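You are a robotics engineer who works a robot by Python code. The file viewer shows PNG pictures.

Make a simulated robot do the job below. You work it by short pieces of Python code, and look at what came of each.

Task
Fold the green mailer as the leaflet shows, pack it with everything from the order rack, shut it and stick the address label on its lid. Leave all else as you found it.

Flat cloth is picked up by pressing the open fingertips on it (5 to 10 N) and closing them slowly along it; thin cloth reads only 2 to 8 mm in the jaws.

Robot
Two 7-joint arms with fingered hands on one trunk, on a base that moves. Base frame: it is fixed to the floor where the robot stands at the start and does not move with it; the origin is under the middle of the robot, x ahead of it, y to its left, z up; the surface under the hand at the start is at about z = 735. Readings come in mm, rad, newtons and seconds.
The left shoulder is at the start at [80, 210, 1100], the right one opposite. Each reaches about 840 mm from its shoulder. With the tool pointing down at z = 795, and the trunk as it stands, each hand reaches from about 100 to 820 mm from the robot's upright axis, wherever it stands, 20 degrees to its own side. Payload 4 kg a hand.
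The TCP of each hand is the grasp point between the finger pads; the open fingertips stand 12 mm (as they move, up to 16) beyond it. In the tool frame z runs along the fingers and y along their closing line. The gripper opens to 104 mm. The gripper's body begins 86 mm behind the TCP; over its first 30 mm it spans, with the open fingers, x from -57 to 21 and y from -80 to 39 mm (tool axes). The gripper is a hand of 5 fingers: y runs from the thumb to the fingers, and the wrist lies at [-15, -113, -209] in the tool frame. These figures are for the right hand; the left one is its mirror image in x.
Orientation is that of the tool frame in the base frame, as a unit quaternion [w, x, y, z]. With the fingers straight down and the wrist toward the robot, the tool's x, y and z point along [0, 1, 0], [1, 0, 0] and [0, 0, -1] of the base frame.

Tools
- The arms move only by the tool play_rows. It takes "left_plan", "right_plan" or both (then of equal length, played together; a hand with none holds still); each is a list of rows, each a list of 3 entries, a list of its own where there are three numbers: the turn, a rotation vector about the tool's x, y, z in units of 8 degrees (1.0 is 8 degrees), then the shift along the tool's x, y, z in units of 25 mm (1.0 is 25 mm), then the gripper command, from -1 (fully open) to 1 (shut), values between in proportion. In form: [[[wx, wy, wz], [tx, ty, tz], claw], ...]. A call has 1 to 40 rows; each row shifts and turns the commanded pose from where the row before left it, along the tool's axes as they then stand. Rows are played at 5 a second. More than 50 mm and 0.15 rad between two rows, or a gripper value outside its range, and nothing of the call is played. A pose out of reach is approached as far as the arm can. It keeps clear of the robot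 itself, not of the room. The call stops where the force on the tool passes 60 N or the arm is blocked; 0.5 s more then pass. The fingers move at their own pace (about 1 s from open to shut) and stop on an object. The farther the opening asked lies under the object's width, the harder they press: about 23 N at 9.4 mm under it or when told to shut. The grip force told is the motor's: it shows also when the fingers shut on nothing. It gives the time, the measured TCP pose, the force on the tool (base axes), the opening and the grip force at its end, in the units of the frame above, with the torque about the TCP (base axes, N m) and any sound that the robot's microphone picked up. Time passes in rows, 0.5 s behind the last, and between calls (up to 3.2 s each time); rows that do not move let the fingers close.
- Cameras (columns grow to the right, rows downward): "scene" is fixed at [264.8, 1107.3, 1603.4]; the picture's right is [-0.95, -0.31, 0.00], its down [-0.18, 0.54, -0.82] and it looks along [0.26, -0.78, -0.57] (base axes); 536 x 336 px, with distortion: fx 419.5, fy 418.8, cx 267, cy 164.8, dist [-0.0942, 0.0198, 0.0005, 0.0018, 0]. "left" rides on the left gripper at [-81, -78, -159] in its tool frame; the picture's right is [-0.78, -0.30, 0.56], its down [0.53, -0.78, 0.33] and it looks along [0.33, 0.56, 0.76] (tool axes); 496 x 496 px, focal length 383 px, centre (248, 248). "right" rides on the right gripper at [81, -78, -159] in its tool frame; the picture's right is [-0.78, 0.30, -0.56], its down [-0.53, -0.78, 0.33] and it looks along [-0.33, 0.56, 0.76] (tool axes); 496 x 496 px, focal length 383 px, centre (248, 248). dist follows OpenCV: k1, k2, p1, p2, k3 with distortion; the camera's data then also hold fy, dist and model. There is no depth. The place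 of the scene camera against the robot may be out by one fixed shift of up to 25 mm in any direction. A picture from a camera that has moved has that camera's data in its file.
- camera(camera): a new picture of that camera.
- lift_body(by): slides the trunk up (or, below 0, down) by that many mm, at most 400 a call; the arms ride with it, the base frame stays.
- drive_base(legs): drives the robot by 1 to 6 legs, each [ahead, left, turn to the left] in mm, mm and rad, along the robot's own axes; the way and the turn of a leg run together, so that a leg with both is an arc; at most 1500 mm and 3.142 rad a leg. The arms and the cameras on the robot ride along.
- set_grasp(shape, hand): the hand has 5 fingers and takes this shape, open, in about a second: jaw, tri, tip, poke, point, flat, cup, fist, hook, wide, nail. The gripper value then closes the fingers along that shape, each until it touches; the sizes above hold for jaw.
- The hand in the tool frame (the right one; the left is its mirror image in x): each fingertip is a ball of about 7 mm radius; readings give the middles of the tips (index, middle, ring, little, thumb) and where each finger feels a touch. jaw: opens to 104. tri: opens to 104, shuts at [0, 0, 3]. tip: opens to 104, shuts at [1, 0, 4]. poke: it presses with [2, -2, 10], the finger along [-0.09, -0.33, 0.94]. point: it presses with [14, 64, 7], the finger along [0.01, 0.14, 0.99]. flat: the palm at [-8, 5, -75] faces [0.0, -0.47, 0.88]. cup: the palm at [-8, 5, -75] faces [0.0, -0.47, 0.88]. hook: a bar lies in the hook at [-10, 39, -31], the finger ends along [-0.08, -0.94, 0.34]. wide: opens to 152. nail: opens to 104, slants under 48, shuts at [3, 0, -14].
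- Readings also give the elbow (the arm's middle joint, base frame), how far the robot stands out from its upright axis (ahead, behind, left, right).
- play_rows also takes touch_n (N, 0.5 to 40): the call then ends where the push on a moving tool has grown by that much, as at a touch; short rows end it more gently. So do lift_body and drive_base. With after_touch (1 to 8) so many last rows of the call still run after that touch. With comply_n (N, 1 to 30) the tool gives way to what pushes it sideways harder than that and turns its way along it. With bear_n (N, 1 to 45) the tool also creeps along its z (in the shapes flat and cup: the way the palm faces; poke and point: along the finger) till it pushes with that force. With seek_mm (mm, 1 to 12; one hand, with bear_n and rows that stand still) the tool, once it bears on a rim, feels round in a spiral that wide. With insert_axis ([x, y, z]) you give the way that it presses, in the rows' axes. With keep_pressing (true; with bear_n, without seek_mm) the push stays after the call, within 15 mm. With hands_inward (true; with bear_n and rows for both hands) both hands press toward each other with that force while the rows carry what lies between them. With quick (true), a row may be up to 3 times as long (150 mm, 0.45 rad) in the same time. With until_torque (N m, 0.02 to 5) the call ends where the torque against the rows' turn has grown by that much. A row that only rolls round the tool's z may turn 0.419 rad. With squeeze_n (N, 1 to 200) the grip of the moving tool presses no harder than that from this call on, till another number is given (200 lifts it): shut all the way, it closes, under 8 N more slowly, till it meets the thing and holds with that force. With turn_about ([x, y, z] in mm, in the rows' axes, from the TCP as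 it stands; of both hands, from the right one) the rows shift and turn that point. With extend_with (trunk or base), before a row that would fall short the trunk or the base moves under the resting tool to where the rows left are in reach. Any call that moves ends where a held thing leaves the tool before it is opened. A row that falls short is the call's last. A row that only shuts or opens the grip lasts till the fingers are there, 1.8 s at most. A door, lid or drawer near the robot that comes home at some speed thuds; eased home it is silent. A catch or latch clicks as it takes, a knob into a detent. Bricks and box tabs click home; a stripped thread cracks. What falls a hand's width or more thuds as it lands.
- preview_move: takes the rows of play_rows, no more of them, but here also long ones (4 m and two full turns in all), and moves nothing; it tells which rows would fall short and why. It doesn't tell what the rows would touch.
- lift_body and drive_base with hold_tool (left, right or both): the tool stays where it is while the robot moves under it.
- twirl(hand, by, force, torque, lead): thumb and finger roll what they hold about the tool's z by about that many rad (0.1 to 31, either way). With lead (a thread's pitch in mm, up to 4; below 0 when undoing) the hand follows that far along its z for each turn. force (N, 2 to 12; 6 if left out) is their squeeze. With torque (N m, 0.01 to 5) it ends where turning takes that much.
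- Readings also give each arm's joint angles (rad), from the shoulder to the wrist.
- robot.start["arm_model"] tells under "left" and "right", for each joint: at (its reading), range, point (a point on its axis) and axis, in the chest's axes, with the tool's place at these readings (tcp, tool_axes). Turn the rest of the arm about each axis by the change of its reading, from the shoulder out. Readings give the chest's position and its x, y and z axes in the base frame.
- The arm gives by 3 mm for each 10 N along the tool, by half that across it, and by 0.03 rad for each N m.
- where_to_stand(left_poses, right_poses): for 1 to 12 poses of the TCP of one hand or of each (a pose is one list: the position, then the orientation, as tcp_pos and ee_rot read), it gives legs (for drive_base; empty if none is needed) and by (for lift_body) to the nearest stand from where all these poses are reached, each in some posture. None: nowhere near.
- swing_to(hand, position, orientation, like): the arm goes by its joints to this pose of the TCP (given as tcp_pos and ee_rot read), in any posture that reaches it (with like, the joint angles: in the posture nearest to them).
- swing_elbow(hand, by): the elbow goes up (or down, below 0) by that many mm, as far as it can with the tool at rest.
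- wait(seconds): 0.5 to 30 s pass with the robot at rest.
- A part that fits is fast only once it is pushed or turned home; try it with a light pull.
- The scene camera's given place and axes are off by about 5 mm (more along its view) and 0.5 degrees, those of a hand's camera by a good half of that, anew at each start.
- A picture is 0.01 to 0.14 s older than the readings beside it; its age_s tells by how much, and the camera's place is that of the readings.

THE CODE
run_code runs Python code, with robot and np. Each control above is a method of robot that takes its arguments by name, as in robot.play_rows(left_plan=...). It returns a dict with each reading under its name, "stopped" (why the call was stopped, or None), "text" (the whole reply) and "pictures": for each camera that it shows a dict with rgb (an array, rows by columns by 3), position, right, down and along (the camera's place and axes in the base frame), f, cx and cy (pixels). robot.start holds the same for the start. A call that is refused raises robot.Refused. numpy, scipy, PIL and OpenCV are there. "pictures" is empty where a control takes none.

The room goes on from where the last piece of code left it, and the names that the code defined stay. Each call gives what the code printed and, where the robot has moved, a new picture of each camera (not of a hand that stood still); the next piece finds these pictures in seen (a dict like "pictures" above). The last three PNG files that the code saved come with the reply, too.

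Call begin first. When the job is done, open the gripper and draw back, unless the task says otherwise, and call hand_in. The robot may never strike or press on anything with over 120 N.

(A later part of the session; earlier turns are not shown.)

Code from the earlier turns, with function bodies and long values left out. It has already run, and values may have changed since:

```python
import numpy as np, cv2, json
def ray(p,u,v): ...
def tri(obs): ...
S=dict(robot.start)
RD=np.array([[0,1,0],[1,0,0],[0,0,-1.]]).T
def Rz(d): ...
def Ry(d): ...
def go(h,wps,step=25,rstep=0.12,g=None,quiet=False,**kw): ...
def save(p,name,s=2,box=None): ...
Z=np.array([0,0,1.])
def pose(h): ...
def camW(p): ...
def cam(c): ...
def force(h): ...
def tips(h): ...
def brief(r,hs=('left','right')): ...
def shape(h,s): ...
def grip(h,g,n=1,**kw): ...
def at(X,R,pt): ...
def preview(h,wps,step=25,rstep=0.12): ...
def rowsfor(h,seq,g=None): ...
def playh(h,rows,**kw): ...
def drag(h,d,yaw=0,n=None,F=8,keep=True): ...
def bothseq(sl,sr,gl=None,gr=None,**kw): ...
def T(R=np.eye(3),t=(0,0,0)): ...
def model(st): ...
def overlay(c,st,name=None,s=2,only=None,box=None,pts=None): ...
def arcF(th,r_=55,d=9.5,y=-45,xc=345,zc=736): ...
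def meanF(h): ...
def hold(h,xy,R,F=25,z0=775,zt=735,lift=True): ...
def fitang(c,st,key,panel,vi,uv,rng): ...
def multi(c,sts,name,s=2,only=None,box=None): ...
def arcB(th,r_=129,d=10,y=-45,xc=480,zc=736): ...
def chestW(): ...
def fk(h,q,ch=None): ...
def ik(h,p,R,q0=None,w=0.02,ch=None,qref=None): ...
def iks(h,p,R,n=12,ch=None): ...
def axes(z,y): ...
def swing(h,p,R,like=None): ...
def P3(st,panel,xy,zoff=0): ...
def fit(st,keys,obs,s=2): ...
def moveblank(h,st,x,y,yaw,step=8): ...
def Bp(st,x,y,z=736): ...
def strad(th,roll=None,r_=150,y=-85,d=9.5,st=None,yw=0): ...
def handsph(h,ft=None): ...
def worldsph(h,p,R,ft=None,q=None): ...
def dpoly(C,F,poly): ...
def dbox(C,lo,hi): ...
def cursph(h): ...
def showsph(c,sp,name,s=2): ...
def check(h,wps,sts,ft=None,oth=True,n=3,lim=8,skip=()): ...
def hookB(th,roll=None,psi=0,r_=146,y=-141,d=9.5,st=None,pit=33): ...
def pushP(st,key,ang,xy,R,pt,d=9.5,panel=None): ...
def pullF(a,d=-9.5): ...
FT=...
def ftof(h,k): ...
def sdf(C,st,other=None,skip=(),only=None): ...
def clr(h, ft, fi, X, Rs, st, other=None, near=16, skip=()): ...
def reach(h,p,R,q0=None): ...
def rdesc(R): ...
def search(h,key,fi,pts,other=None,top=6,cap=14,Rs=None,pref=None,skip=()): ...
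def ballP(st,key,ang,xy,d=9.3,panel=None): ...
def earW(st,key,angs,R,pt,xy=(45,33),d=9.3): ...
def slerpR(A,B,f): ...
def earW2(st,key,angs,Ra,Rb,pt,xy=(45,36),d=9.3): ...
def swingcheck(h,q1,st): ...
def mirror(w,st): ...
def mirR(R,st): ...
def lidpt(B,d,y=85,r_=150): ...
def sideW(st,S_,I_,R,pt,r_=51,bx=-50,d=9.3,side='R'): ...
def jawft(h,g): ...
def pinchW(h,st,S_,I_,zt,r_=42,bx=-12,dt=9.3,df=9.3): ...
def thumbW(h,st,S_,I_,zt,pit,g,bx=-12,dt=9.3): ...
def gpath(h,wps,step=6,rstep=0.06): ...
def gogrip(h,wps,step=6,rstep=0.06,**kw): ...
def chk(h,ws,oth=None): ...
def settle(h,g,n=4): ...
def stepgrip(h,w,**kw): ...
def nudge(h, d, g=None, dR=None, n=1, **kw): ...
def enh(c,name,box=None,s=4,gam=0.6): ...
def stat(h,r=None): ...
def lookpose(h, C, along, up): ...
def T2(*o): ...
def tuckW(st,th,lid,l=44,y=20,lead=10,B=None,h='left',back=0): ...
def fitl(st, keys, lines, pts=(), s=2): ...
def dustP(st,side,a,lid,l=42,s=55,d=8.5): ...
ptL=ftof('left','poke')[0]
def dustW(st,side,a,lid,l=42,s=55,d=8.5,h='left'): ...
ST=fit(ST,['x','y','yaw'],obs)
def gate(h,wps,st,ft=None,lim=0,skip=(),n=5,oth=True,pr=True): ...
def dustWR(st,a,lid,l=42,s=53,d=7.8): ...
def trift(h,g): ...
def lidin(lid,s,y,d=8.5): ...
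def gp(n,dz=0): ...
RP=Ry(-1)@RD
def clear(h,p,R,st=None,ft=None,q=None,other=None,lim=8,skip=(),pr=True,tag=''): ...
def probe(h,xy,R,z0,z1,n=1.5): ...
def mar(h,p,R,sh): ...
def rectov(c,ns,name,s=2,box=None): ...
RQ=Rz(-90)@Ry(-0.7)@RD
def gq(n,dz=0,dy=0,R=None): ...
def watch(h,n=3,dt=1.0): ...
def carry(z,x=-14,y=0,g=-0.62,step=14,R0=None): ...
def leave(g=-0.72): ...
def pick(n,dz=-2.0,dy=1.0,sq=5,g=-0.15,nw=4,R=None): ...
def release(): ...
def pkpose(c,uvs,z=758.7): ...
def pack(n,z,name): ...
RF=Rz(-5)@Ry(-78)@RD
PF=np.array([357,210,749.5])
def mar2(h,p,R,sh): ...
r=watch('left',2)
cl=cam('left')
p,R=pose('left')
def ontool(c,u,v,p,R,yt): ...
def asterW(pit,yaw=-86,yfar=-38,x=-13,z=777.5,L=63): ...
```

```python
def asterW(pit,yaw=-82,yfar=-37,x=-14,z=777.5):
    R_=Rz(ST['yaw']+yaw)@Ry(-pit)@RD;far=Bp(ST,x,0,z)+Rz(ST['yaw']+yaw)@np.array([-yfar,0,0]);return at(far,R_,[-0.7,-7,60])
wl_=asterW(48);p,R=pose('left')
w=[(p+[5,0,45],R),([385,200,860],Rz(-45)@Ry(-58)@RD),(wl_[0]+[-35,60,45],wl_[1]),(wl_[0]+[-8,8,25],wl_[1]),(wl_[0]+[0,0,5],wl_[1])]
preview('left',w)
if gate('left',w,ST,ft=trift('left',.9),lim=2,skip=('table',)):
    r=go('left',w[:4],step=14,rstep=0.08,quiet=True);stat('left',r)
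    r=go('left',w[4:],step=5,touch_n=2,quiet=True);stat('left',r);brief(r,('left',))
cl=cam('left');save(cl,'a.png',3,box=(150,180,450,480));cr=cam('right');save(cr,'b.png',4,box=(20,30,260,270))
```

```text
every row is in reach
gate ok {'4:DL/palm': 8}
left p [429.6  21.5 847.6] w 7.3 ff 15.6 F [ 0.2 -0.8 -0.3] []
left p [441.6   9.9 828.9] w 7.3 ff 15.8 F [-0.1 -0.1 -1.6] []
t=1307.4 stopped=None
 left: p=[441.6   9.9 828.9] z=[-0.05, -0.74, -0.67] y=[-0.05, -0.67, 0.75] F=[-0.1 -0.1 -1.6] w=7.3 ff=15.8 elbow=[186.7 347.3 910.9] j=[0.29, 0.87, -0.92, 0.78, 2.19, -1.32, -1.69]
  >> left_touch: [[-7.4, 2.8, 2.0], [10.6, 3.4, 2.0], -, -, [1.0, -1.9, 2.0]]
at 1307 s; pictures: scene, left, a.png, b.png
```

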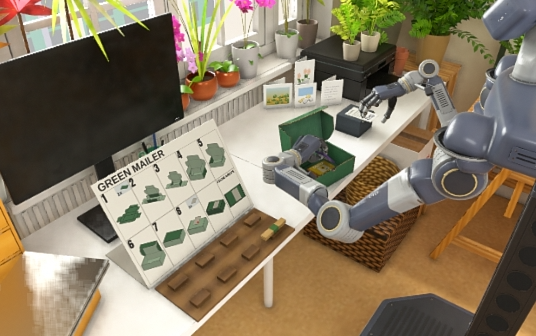

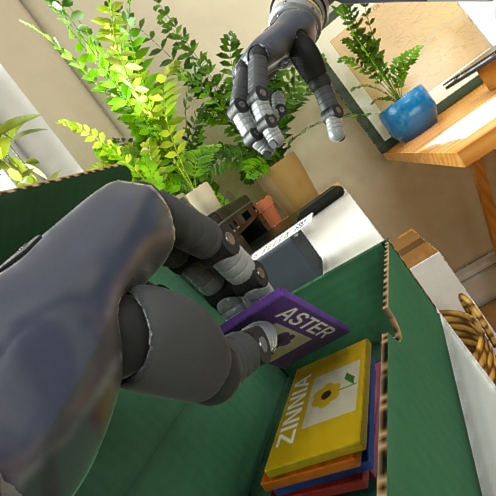

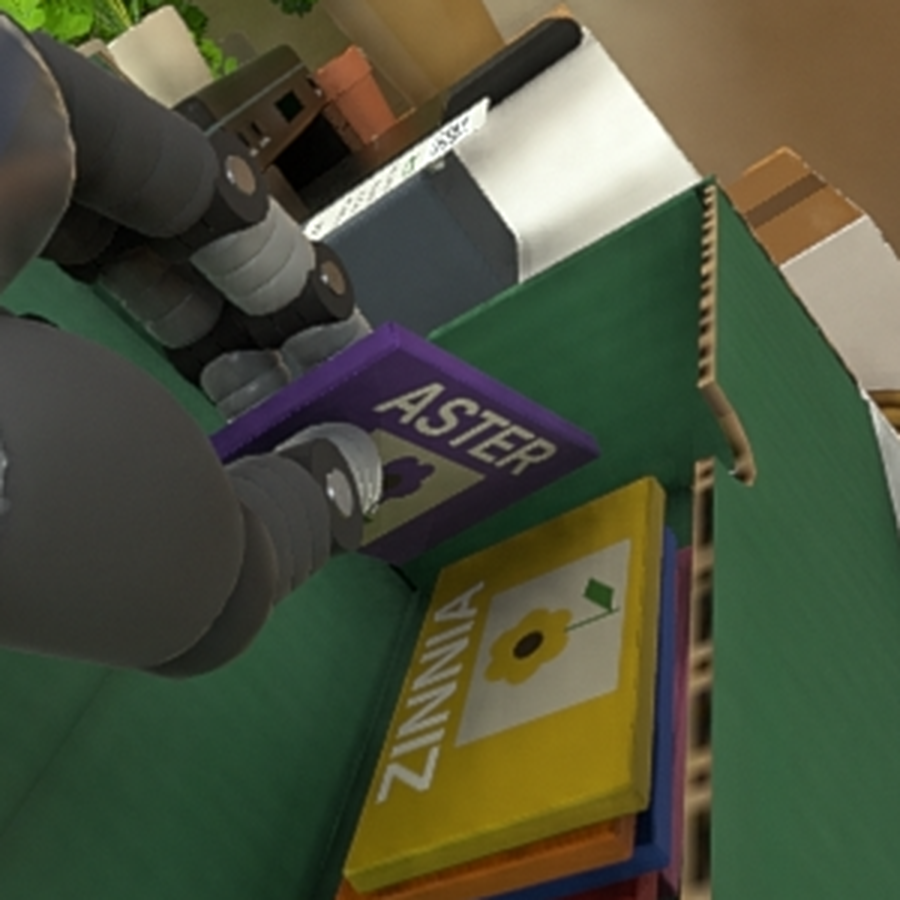

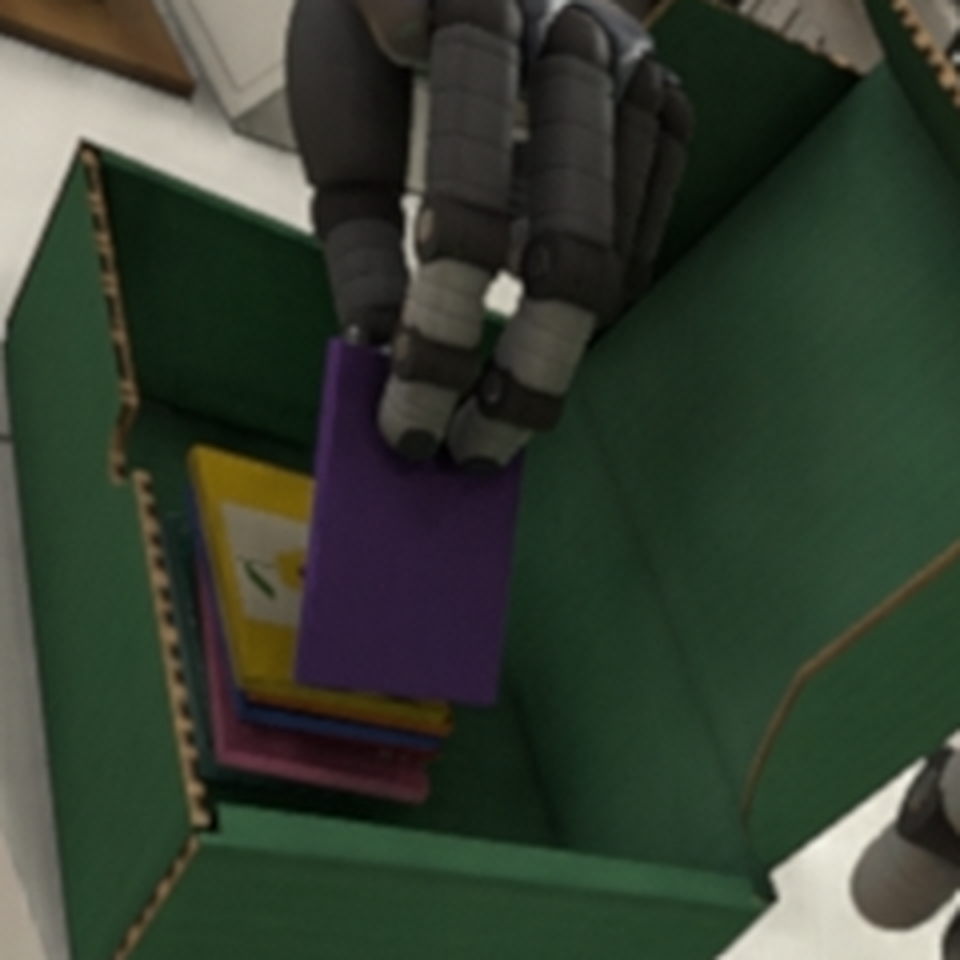

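```python
def loc(X): q=Rz(-ST['yaw'])@(np.array(X)-[ST['x'],ST['y'],0]);return np.round(q,1)
for a,b in(((648,478),(243,680)),((441,570),(452,712)),((632,790),(200,447)),((598,452),(293,682))):
    X,res=tri([(cl,150+a[0]/3-.5,180+a[1]/3-.5),(cr,20+b[0]/4-.5,30+b[1]/4-.5)]);print(loc(X),np.round(res,1))
p,R=pose('left');print(loc(p+R@[-0.7,-7,60]),loc(p))
def thumbsup(tilt,pit,g,yfar=-32,x=-13,z=775,yaw=-84,l=59):
    D=Rz(ST['yaw']+yaw);u=D@np.array([1.,0,0]);far=Bp(ST,x,0,z)-u*yfar
    t=np.radians(tilt);c=far+l*(-u*np.cos(t)+Z*np.sin(t))+9*(-u*np.sin(t)-Z*np.cos(t));hw=(15+(1-g)*52)/2
    R_=D@Ry(-pit)@RD;p_,_=at(c,R_,[0,-hw-4,2.7]);return p_,R_,g
for tl,pit,g in((48,48,.85),(42,46,.7),(35,42,.55),(28,38,.4),(22,35,.3),(18,33,.3)):
    w_=thumbsup(tl,pit,g);k=reach('left',*w_[:2]);clear('left',*w_[:2],ST,trift('left',g),k[0] if k else None,None,14,tag=f'{tl} {loc(w_[0])} '+('mar %.2f'%k[4] if k else 'NO'))
```

```text
[-39.  -39.3 774.6] [0.6 0.6]
[ 11.  -38.  775.5] [0.5 0.5]
[-39.6  36.6 774.8] [0.8 0.8]
[-31.6 -44.  781.5] [0.3 0.3]
[ -6.1 -38.  783.7] [-11.    1.7 828.9]
48 [-13.6   5.8 826.1] mar 0.53 DL/palm:4
42 [-13.7   6.4 823.5] mar 0.54 DL/palm:5
35 [-13.6   6.  819. ] mar 0.58 DL/palm:7
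28 [-13.5   4.6 813.6] mar 0.61 DL/palm:6
22 [-13.3   3.3 808. ] mar 0.63 DL/palm:6
18 [-13.4   3.4 803.1] mar 0.65 DL/palm:6
at 1307 s; pictures: none, as the robot has not moved
```

```python
p,R=pose('left');d=Rz(ST['yaw'])@np.array([-4.5,8,0])
r=go('left',[(p+d,R)],step=4,quiet=True)
r=go('left',[(p+d-[0,0,7],R)],step=1.5,touch_n=1.2,quiet=True);stat('left',r);p,R=pose('left');print(loc(p+R@[-0.7,-7,60]),loc(p))
ws=[thumbsup(tl,pit,g,yfar=-32.5,x=-14.5,z=775,yaw=-83) for tl,pit,g in((46,47,.72),(40,45,.6),(34,42,.48),(28,38,.36),(22,35,.24),(18,33,.24))]
for w_ in ws:r=stepgrip('left',w_)
cl=cam('left');save(cl,'a.png',3,box=(150,180,450,480));cr=cam('right');save(cr,'b.png',4,box=(20,30,260,270))
```

```text
left p [439.   18.4 823.6] w 7.3 ff 16.2 F [-0.7  0.4  0.5] []
[-10.4 -30.2 778.4] [-15.3   9.5 823.6]
g 0.72 w 13.6 ff 0.0 F [0.  0.5 0. ] touch None []
g 0.60 w 21.9 ff 0.0 F [-0.8  0.2  0.7] touch None []
g 0.48 w 26.9 ff 0.0 F [ 0.1 -0.7  0.6] touch None []
g 0.36 w 34.1 ff 0.1 F [ 0.1 -0.3  0.3] touch None []
g 0.24 w 39.1 ff 0.0 F [-0.9 -0.7 -0.1] touch None []
g 0.24 w 39.1 ff 0.1 F [-0.2 -0.4  0.4] touch None []
at 1315 s; pictures: scene, left, a.png, b.png
```

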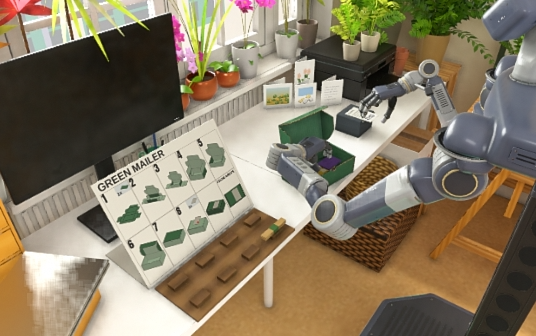

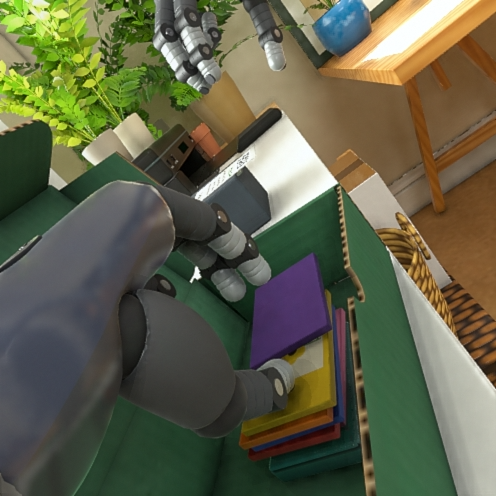

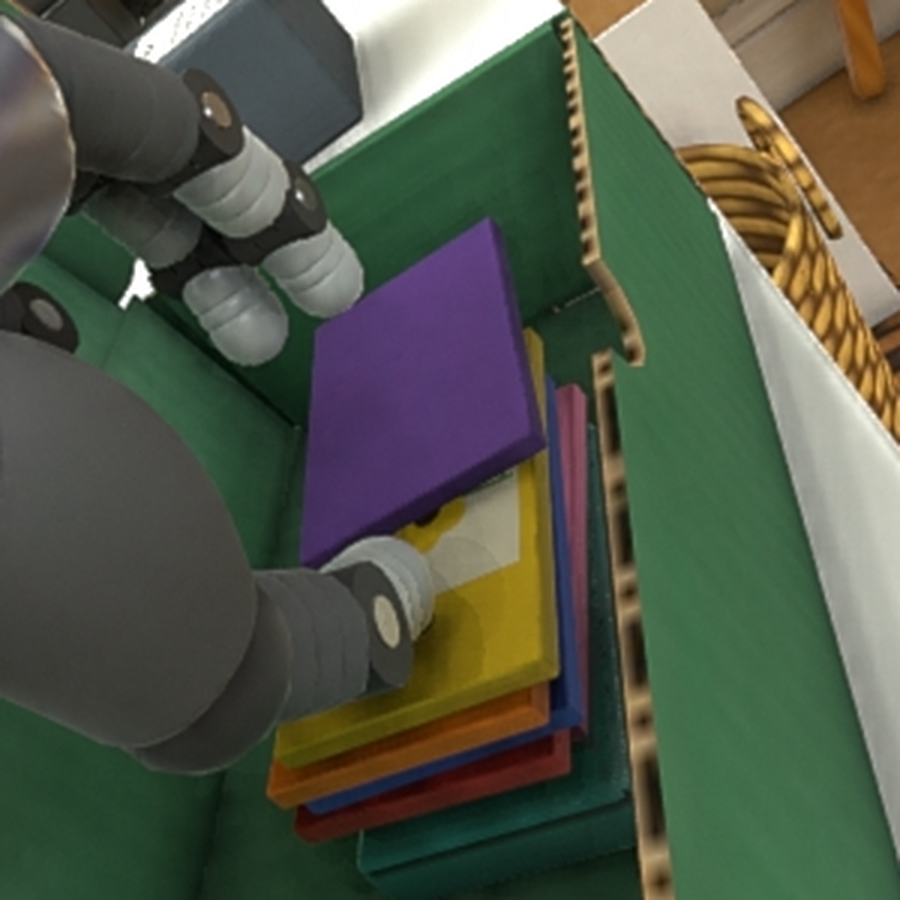

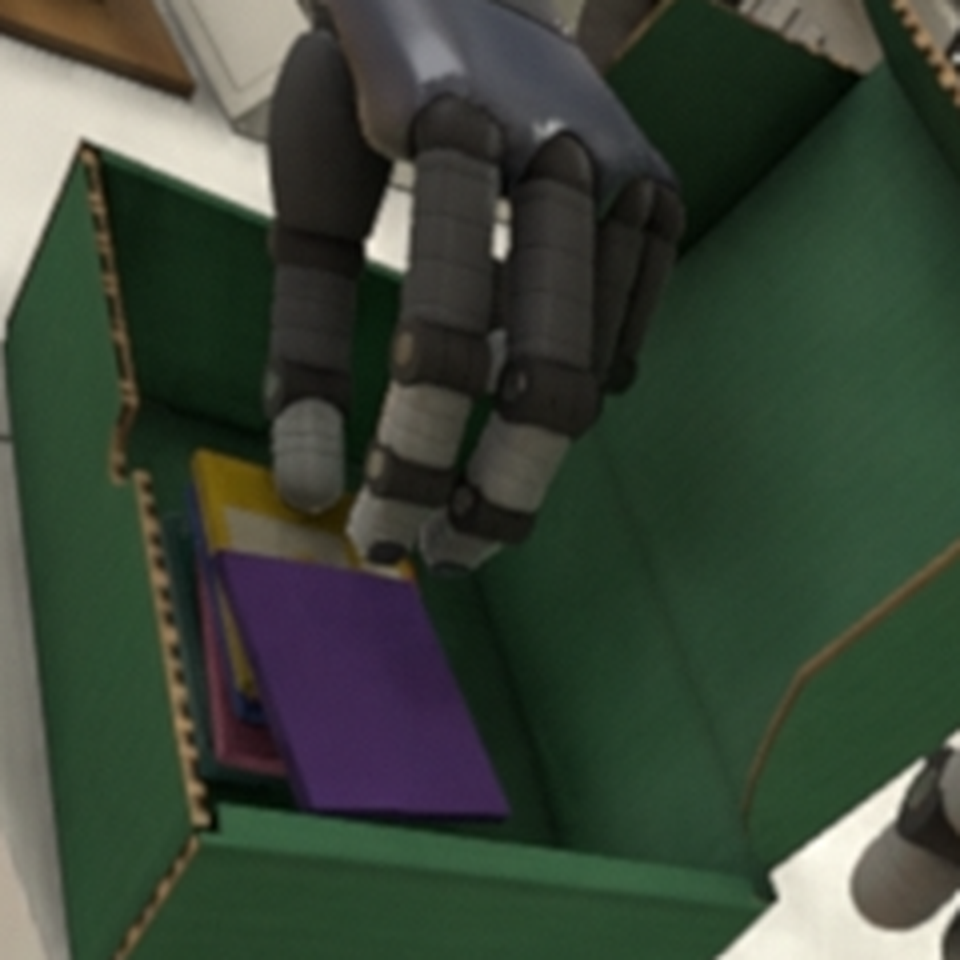

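```python
import inspect
cl=cam('left');cr=cam('right');cs=cam('scene')
save(cl,'a.png',2);save(cr,'b.png',2);save(cs,'c.png',2)
print(pose('left'),loc(pose('left')[0]));print([loc(t) for t in tips('left')])
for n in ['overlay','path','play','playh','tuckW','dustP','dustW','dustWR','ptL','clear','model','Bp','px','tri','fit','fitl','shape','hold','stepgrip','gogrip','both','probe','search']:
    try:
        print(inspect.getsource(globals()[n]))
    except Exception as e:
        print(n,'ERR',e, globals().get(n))
```

```text
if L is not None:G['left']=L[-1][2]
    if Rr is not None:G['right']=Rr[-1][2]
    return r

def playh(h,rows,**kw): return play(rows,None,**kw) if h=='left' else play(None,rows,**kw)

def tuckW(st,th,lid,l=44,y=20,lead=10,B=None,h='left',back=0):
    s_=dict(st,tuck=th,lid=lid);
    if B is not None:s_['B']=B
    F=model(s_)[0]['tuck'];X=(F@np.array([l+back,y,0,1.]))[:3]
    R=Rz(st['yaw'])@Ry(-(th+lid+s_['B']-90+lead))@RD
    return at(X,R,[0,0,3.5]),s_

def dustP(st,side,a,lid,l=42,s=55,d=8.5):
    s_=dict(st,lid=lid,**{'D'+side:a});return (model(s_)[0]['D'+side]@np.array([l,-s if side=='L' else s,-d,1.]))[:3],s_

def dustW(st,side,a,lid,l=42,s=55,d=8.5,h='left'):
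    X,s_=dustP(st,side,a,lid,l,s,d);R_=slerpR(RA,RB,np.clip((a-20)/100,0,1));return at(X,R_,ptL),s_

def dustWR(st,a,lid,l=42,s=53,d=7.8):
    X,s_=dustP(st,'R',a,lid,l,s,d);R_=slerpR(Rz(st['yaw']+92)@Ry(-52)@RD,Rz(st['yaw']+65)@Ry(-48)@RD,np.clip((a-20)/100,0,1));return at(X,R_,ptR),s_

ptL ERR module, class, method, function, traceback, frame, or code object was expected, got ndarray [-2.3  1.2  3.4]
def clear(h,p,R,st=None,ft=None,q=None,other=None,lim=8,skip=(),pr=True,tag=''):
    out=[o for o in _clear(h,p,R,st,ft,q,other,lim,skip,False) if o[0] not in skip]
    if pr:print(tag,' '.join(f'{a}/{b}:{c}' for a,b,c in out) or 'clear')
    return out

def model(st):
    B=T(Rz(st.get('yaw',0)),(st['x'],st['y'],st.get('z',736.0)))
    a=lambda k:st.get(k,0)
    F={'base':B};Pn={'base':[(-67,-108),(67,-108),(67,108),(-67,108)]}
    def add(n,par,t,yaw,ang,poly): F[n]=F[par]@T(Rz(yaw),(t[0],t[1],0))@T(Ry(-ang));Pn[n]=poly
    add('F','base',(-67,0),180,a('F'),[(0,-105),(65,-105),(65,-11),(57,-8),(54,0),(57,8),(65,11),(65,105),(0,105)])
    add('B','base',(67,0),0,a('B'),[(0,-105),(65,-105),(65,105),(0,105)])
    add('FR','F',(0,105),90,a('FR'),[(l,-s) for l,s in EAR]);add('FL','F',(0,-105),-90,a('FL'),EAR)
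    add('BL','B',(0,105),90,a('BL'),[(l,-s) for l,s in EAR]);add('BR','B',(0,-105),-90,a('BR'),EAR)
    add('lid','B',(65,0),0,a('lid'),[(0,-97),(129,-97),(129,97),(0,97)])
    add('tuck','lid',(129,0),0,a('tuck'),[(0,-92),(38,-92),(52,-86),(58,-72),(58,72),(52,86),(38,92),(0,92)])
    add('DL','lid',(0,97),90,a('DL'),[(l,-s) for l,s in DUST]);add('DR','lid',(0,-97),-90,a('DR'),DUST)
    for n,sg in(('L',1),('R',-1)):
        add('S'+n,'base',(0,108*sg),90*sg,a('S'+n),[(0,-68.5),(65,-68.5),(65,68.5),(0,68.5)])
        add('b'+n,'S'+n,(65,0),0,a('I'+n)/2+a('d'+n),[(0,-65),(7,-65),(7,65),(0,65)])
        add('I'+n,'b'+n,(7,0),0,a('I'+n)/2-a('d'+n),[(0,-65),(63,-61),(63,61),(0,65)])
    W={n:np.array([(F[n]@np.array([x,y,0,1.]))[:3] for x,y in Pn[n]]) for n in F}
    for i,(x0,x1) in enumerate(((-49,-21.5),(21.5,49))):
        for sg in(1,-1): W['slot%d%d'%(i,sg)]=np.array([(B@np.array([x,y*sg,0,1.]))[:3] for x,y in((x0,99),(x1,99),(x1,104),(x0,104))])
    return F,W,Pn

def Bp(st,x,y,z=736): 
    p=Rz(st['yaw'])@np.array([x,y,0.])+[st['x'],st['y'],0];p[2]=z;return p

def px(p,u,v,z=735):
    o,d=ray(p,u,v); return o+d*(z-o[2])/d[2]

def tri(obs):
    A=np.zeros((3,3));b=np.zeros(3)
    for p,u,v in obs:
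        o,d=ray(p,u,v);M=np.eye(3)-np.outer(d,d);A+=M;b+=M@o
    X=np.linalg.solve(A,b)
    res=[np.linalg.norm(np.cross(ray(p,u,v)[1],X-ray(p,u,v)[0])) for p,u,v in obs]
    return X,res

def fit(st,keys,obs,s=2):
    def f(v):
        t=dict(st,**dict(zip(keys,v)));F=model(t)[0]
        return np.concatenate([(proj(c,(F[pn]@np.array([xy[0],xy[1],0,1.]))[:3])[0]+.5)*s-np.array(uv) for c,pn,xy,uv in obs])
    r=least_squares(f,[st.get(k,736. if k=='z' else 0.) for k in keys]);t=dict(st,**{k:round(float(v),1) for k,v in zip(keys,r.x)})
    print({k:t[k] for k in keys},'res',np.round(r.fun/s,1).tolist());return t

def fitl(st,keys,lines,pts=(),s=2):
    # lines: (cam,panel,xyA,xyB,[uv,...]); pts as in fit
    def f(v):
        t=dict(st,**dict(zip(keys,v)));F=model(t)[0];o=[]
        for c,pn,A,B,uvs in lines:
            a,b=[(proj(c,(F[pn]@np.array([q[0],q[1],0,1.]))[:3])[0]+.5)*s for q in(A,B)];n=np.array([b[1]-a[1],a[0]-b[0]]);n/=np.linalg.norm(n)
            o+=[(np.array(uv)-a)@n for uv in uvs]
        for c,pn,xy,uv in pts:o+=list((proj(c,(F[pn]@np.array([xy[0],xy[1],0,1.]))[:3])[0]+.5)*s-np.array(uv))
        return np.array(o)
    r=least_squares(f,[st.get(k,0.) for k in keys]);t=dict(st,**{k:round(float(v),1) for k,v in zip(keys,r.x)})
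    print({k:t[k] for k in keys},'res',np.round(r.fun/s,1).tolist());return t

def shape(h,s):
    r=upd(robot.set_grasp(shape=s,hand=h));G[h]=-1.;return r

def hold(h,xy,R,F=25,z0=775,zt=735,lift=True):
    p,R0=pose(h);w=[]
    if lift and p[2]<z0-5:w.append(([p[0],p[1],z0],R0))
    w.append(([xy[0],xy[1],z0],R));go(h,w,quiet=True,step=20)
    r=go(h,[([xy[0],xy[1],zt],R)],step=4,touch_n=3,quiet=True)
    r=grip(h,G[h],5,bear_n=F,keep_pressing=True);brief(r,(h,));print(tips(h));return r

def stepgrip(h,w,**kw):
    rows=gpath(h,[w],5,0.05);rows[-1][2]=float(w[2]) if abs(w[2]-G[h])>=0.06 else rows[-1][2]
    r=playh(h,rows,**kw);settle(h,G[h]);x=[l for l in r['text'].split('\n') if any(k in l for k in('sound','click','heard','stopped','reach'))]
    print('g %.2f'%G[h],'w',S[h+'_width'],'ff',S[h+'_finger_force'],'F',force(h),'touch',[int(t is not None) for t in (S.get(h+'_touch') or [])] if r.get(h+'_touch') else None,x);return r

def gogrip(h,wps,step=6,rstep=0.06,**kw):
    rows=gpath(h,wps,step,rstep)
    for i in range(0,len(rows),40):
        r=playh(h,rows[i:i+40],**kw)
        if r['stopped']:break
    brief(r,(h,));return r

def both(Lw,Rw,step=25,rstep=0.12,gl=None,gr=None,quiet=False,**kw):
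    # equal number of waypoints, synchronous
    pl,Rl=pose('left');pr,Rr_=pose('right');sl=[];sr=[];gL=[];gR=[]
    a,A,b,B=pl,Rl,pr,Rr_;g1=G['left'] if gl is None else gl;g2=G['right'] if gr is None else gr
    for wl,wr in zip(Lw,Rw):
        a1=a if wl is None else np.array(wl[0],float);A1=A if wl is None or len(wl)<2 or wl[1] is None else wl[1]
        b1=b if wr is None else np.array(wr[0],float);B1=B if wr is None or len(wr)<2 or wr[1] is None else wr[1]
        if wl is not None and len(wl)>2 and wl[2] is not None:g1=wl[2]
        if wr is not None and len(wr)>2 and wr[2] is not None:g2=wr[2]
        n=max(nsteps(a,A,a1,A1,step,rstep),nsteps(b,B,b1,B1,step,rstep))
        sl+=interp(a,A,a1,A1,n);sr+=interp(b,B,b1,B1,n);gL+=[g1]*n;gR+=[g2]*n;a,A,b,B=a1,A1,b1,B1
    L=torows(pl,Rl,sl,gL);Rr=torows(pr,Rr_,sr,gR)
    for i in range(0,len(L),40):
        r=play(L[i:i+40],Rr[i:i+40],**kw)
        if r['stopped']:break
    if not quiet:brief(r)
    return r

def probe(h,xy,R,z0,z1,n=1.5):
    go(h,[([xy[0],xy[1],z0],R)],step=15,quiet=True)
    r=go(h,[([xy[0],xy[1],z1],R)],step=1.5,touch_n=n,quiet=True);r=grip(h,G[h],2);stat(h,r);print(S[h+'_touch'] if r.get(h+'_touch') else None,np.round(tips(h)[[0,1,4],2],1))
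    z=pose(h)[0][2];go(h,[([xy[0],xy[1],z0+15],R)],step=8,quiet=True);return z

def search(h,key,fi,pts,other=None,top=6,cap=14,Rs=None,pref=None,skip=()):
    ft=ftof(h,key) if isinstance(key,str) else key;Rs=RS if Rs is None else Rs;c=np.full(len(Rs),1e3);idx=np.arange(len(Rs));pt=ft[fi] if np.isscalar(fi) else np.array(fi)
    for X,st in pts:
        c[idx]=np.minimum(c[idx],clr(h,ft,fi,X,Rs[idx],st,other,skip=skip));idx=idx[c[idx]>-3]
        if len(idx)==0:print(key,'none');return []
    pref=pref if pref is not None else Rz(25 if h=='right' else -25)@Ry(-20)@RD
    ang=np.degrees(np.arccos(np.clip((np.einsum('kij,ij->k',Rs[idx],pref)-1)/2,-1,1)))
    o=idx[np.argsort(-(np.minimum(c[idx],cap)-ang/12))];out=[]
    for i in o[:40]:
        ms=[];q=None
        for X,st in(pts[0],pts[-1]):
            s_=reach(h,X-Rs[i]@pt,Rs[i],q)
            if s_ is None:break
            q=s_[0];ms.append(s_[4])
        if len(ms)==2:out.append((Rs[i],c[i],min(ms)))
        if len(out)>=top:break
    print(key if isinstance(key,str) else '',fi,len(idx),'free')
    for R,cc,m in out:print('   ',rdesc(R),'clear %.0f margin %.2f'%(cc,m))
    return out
at 1315 s; pictures: a.png, b.png, c.png
```

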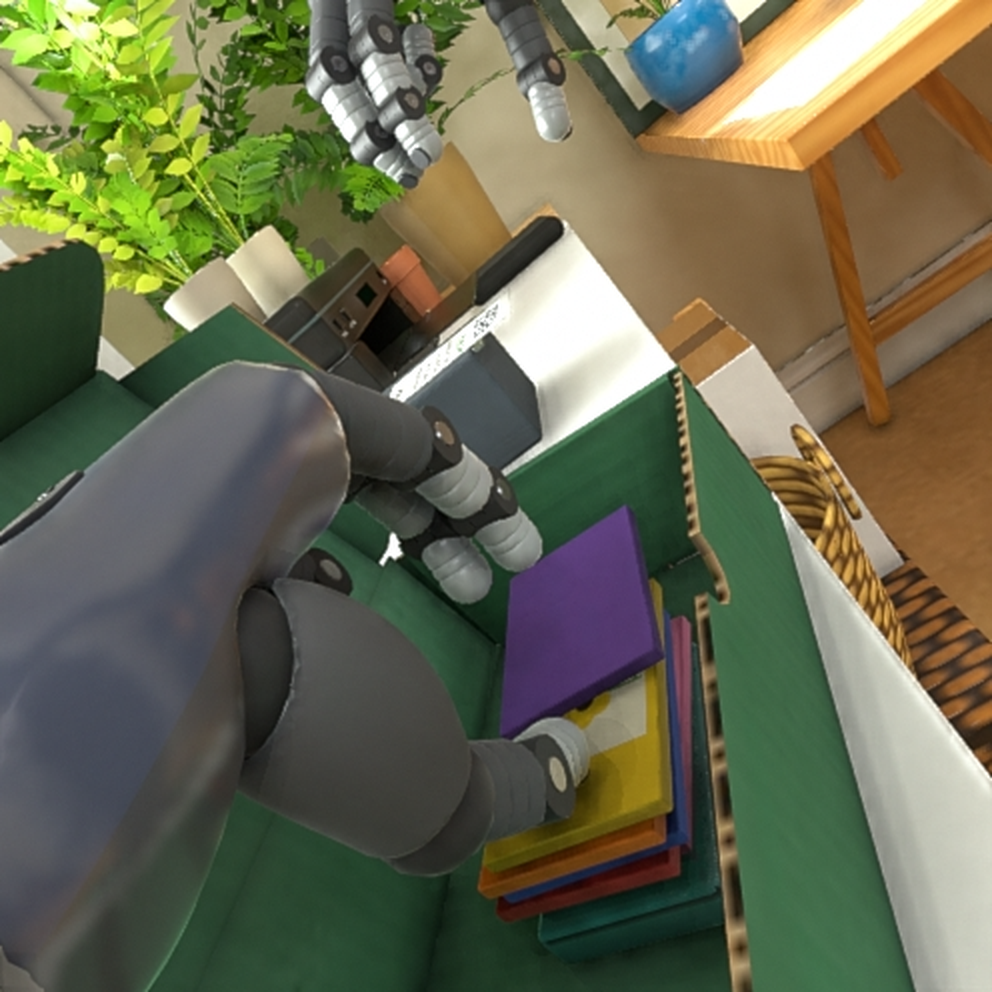

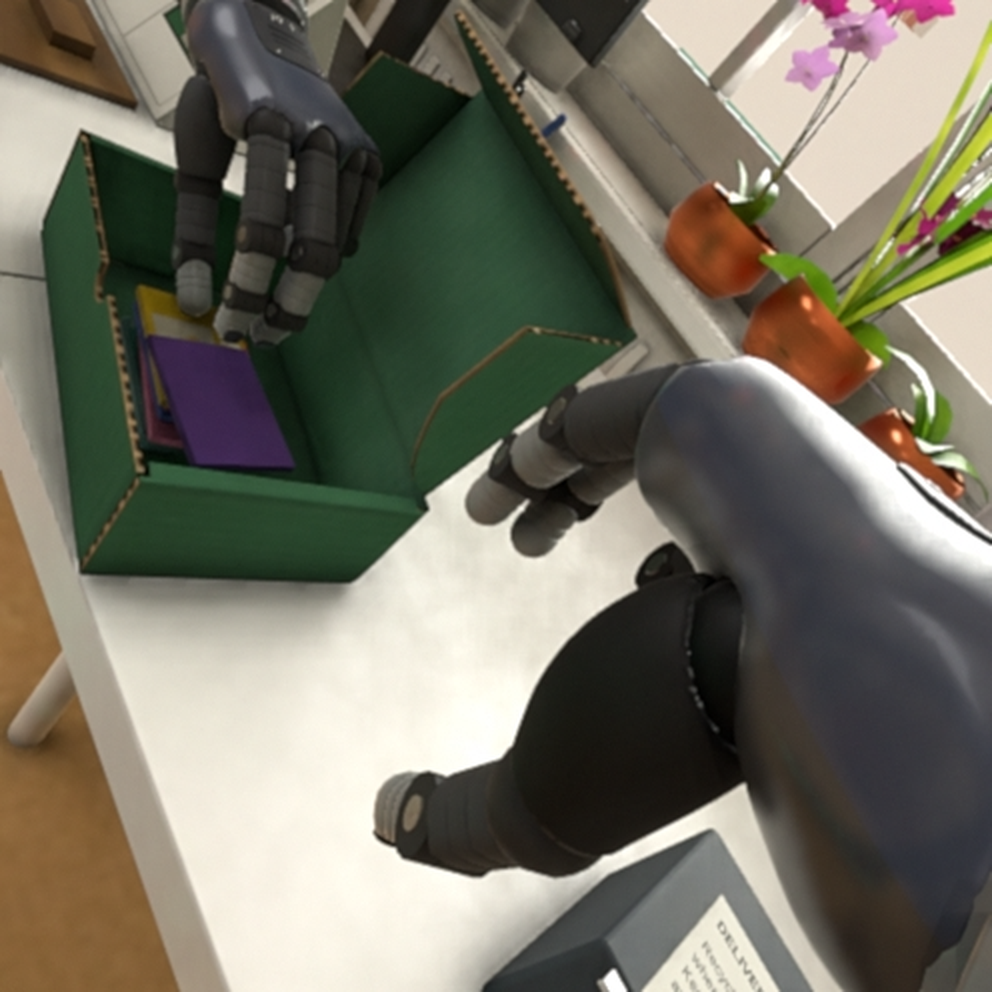

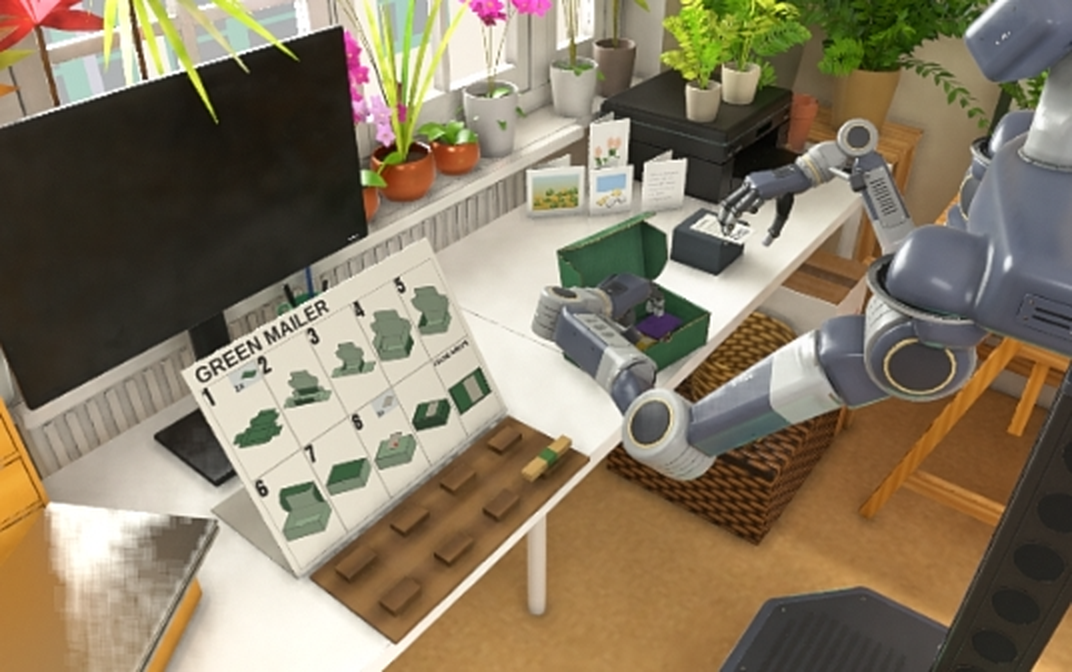

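```python
for nm,a,b in [('FR',(627,505),(191,465)),('FL',(650,652),(147,335)),('BL',(502,722),(243,349)),('BR',(511,580),(293,466))]:
    X,res=tri([(cl,a[0]/2-.5,a[1]/2-.5),(cr,b[0]/2-.5,b[1]/2-.5)]);print(nm,loc(X),np.round(res,1))
print(loc(pose('left')[0]));print(np.array([loc(t) for t in tips('left')]))
print(RQ, RP)
print(FT.keys())
```

```text
FR [-33.6 -78.2 778.9] [1.1 1.1]
FL [-41.3  -3.3 779. ] [1.2 1.2]
BL [  5.1   0.7 781.8] [0.4 0.4]
BR [ 16.1 -71.  779.7] [0.5 0.5]
[-14.9   1.6 804.3]
[[-20.4 -23.2 816. ]
 [ -4.1 -22.  816. ]
 [  4.7  40.1 846.7]
 [ 15.7  46.  852.4]
 [-17.5  23.  787.1]]
[[ 1.  0.  0.]
 [ 0. -1. -0.]
 [ 0.  0. -1.]] [[ 0.  1.  0.]
 [ 1.  0.  0.]
 [ 0.  0. -1.]]
dict_keys(['poke', 'point', 'nail-.15', 'nail-1', 'jaw-1', 'jaw1', 'jaw-.2', 'jaw.2', 'nail-.4', 'tri1', 'tri0.3', 'tri-0.25'])
at 1315 s; pictures: none, as the robot has not moved
```

```python
p,R=pose('left')
w=[(p+[0,0,12],R),(Bp(ST,-45,0,845),R)]
if gate('left',w,ST,ft=trift('left',0.24),lim=1,skip=('base',)):
    r=go('left',w,step=8,touch_n=4)
print(np.round(ftof('left','poke'),1))
for pit in (20,28,36):
  for yw in (-83,-70,-55):
    Rk=Rz(ST['yaw']+yw)@Ry(-pit)@RD
    for y in (-87,-48):
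        p_,_=at(Bp(ST,-9,y,778),Rk,ptL);s_=reach('left',p_,Rk,None)
        tp=p_+np.array(ftof('left','poke'))@Rk.T
        print(pit,yw,y,None if s_ is None else round(s_[4],2),np.round(tp[:,2]),end=' ');clear('left',p_,Rk,ST,ftof('left','poke'),None if s_ is None else s_[0],cursph('right'),8)
```

```text
gate ok {}
t=1317.6 stopped=None
 left: p=[407.1  14.4 845. ] z=[-0.04, -0.55, -0.84] y=[-0.07, -0.83, 0.55] F=[ 0.4 -0.9  0.9] w=39.1 ff=0.2 elbow=[182.6 383.2 925.6] j=[0.45, 0.93, -1.12, 1.14, 1.97, -1.19, -1.35]
[[ -2.3   1.2   3.4]
 [  9.8  -3.9 -46.3]
 [ 25.   -7.  -54.6]
 [ 36.7  -9.2 -61. ]
 [ -6.8  -3.1 -41.1]]
20 -83 -87 0.79 [778. 823. 830. 835. 818.]  DR/ring1:5 DR/palm:7 SR/middle2:7 SR/middle1:7 bR/index2:3 bR/middle2:4 bR/middle1:4 IR/index2:3 IR/index3:3 IR/middle2:4
20 -83 -48 0.79 [778. 823. 830. 835. 818.]  clear
20 -70 -87 1.01 [778. 823. 830. 835. 818.]  bR/index2:3 bR/index3:5 bR/middle1:5 IR/index2:3 IR/index3:3 IR/middle1:5
20 -70 -48 0.97 [778. 823. 830. 835. 818.]  clear
20 -55 -87 1.17 [778. 823. 830. 835. 818.]  FR/index3:8 bR/index2:3 bR/index3:5 bR/middle1:7 IR/index2:2 IR/index3:3 IR/middle1:7
20 -55 -48 1.13 [778. 823. 830. 835. 818.]  clear
28 -83 -87 0.76 [778. 819. 825. 830. 815.]  bR/index2:6 bR/index3:7 bR/middle1:7 IR/index3:4 IR/index2:5 IR/middle1:7
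28 -83 -48 0.75 [778. 819. 825. 830. 815.]  DL/wrist:7
28 -70 -87 1.01 [778. 819. 825. 830. 815.]  bR/index2:6 bR/index3:7 IR/index3:4 IR/index2:5
28 -70 -48 0.95 [778. 819. 825. 830. 815.]  clear
28 -55 -87 1.23 [778. 819. 825. 830. 815.]  F/thumb1:4 F/thumb2:6 bR/index2:6 bR/index3:6 IR/index2:4 IR/index3:4
28 -55 -48 1.17 [778. 819. 825. 830. 815.]  F/thumb1:6 F/thumb2:8
36 -83 -87 0.69 [778. 815. 820. 824. 811.]  DL/wrist:3 IR/index3:4 IR/index2:7
36 -83 -48 0.7 [778. 815. 820. 824. 811.]  DL/wrist:6
36 -70 -87 0.96 [778. 815. 820. 824. 811.]  IR/index3:4 IR/index2:7
36 -70 -48 0.91 [778. 815. 820. 824. 811.]  clear
36 -55 -87 1.23 [778. 815. 820. 824. 811.]  F/thumb1:1 F/thumb2:4 bR/index2:8 IR/index3:4 IR/index2:6
36 -55 -48 1.16 [778. 815. 820. 824. 811.]  F/thumb1:1 F/thumb2:4
at 1318 s; pictures: scene, left
```

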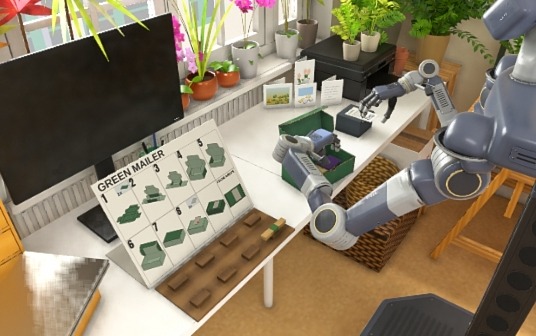

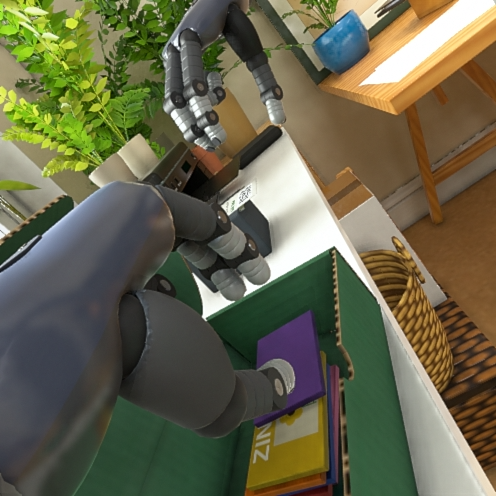

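```python
shape('left','poke')
Rk=Rz(ST['yaw']-70)@Ry(-30)@RD
w=[at(Bp(ST,-25,-50,835),Rk,ptL),at(Bp(ST,-9,-86.5,812),Rk,ptL)]
if gate('left',w,ST,ft=ftof('left','poke'),lim=2):
    r=go('left',w,step=12,touch_n=4)
print(np.array([loc(t) for t in tips('left')]))
cl=cam('left');cr=cam('right');save(cl,'a.png',2);save(cr,'b.png',2)
```

```text
gate ok {'1:bR/index3': 9, '1:IR/index3': 9}
t=1324.0 stopped=None
 left: p=[427.5 -73.3 812.7] z=[0.06, -0.49, -0.87] y=[0.12, -0.86, 0.5] F=[0.5 0.3 0.8] w=0.0 ff=0.0 elbow=[198.6 339.6 923.3] j=[0.25, 0.91, -1.17, 1.13, 1.79, -0.8, -1.11]
[[ -8.9 -84.1 809.9]
 [ -8.3 -54.1 851.4]
 [  4.2 -42.  855.6]
 [ 15.6 -34.1 863.1]
 [-21.4 -62.8 847.2]]
at 1324 s; pictures: scene, left, a.png, b.png
```

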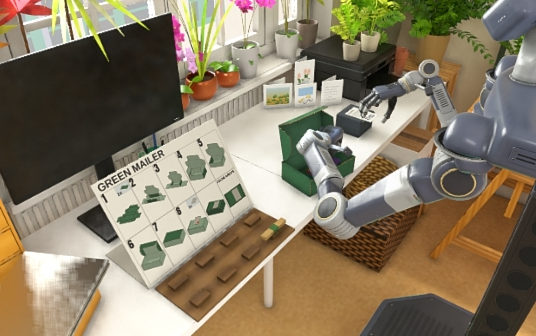

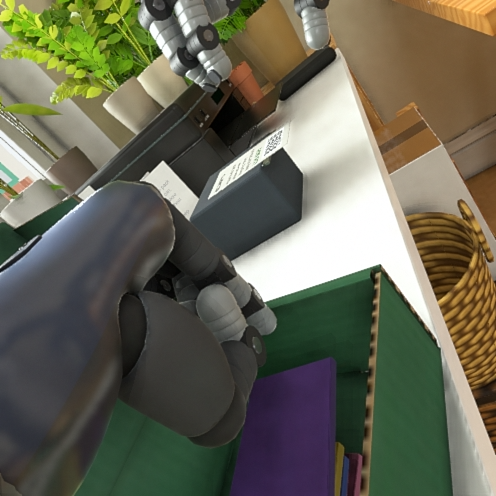

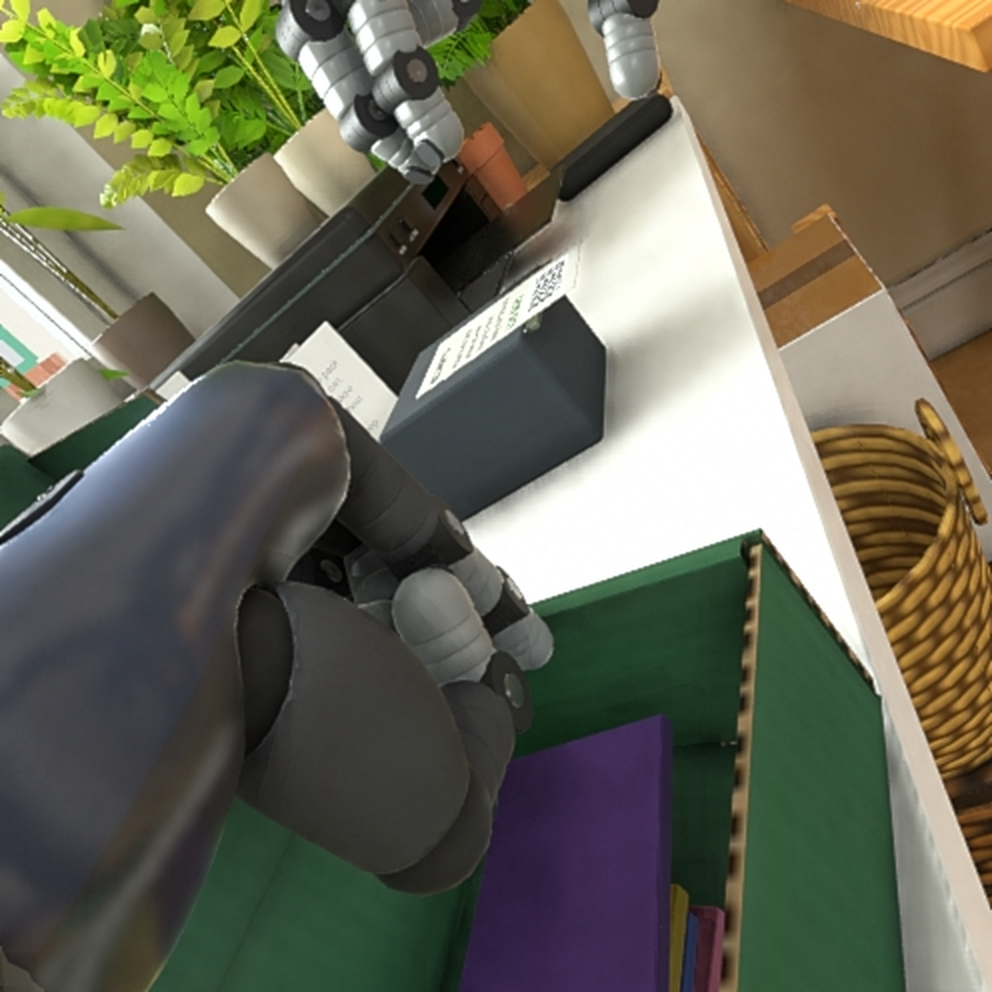

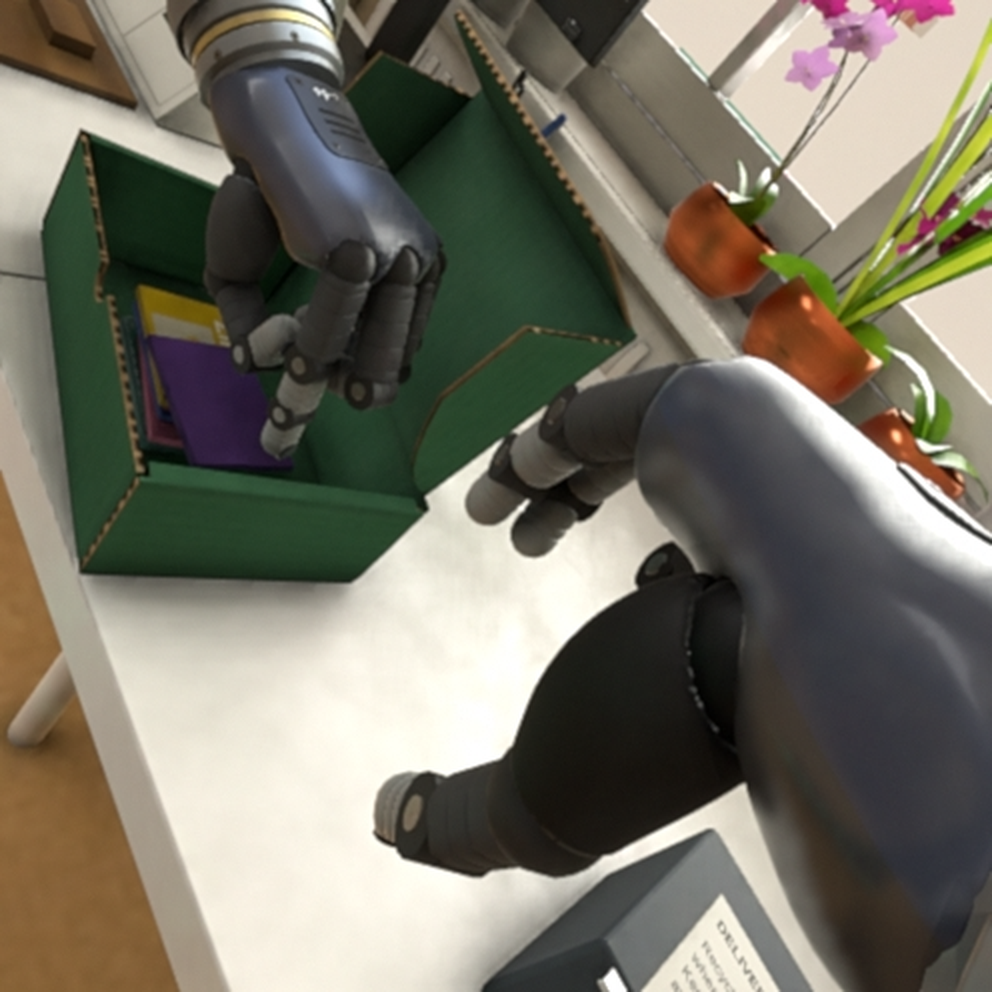

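```python
ptk=np.array(S['left_fingertips'][0]);print(ptk)
r=go('left',[at(Bp(ST,-9,-89,803),Rk,ptk)],step=4,touch_n=2,quiet=True);stat('left',r);print(loc(tips('left')[0]))
if not r['stopped']:
    r=go('left',[at(Bp(ST,-9,-89,777),Rk,ptk)],step=4,touch_n=2,quiet=True);stat('left',r);print(loc(tips('left')[0]),S['left_touch'] if r.get('left_touch') else None)
cl=cam('left');cr=cam('right');save(cl,'a.png',2);save(cr,'b.png',2)
```

```text
[-1.3 -0.5  3. ]
left p [426.4 -77.7 806. ] w 0.0 ff 0.0 F [0.4 0.7 0. ] []
[ -9.  -88.6 803.1]
left p [426.3 -78.2 780. ] w 0.0 ff 0.1 F [-0.4 -0.4 -0.8] []
[ -9.1 -89.1 777.2] None
at 1327 s; pictures: scene, left, a.png, b.png
```

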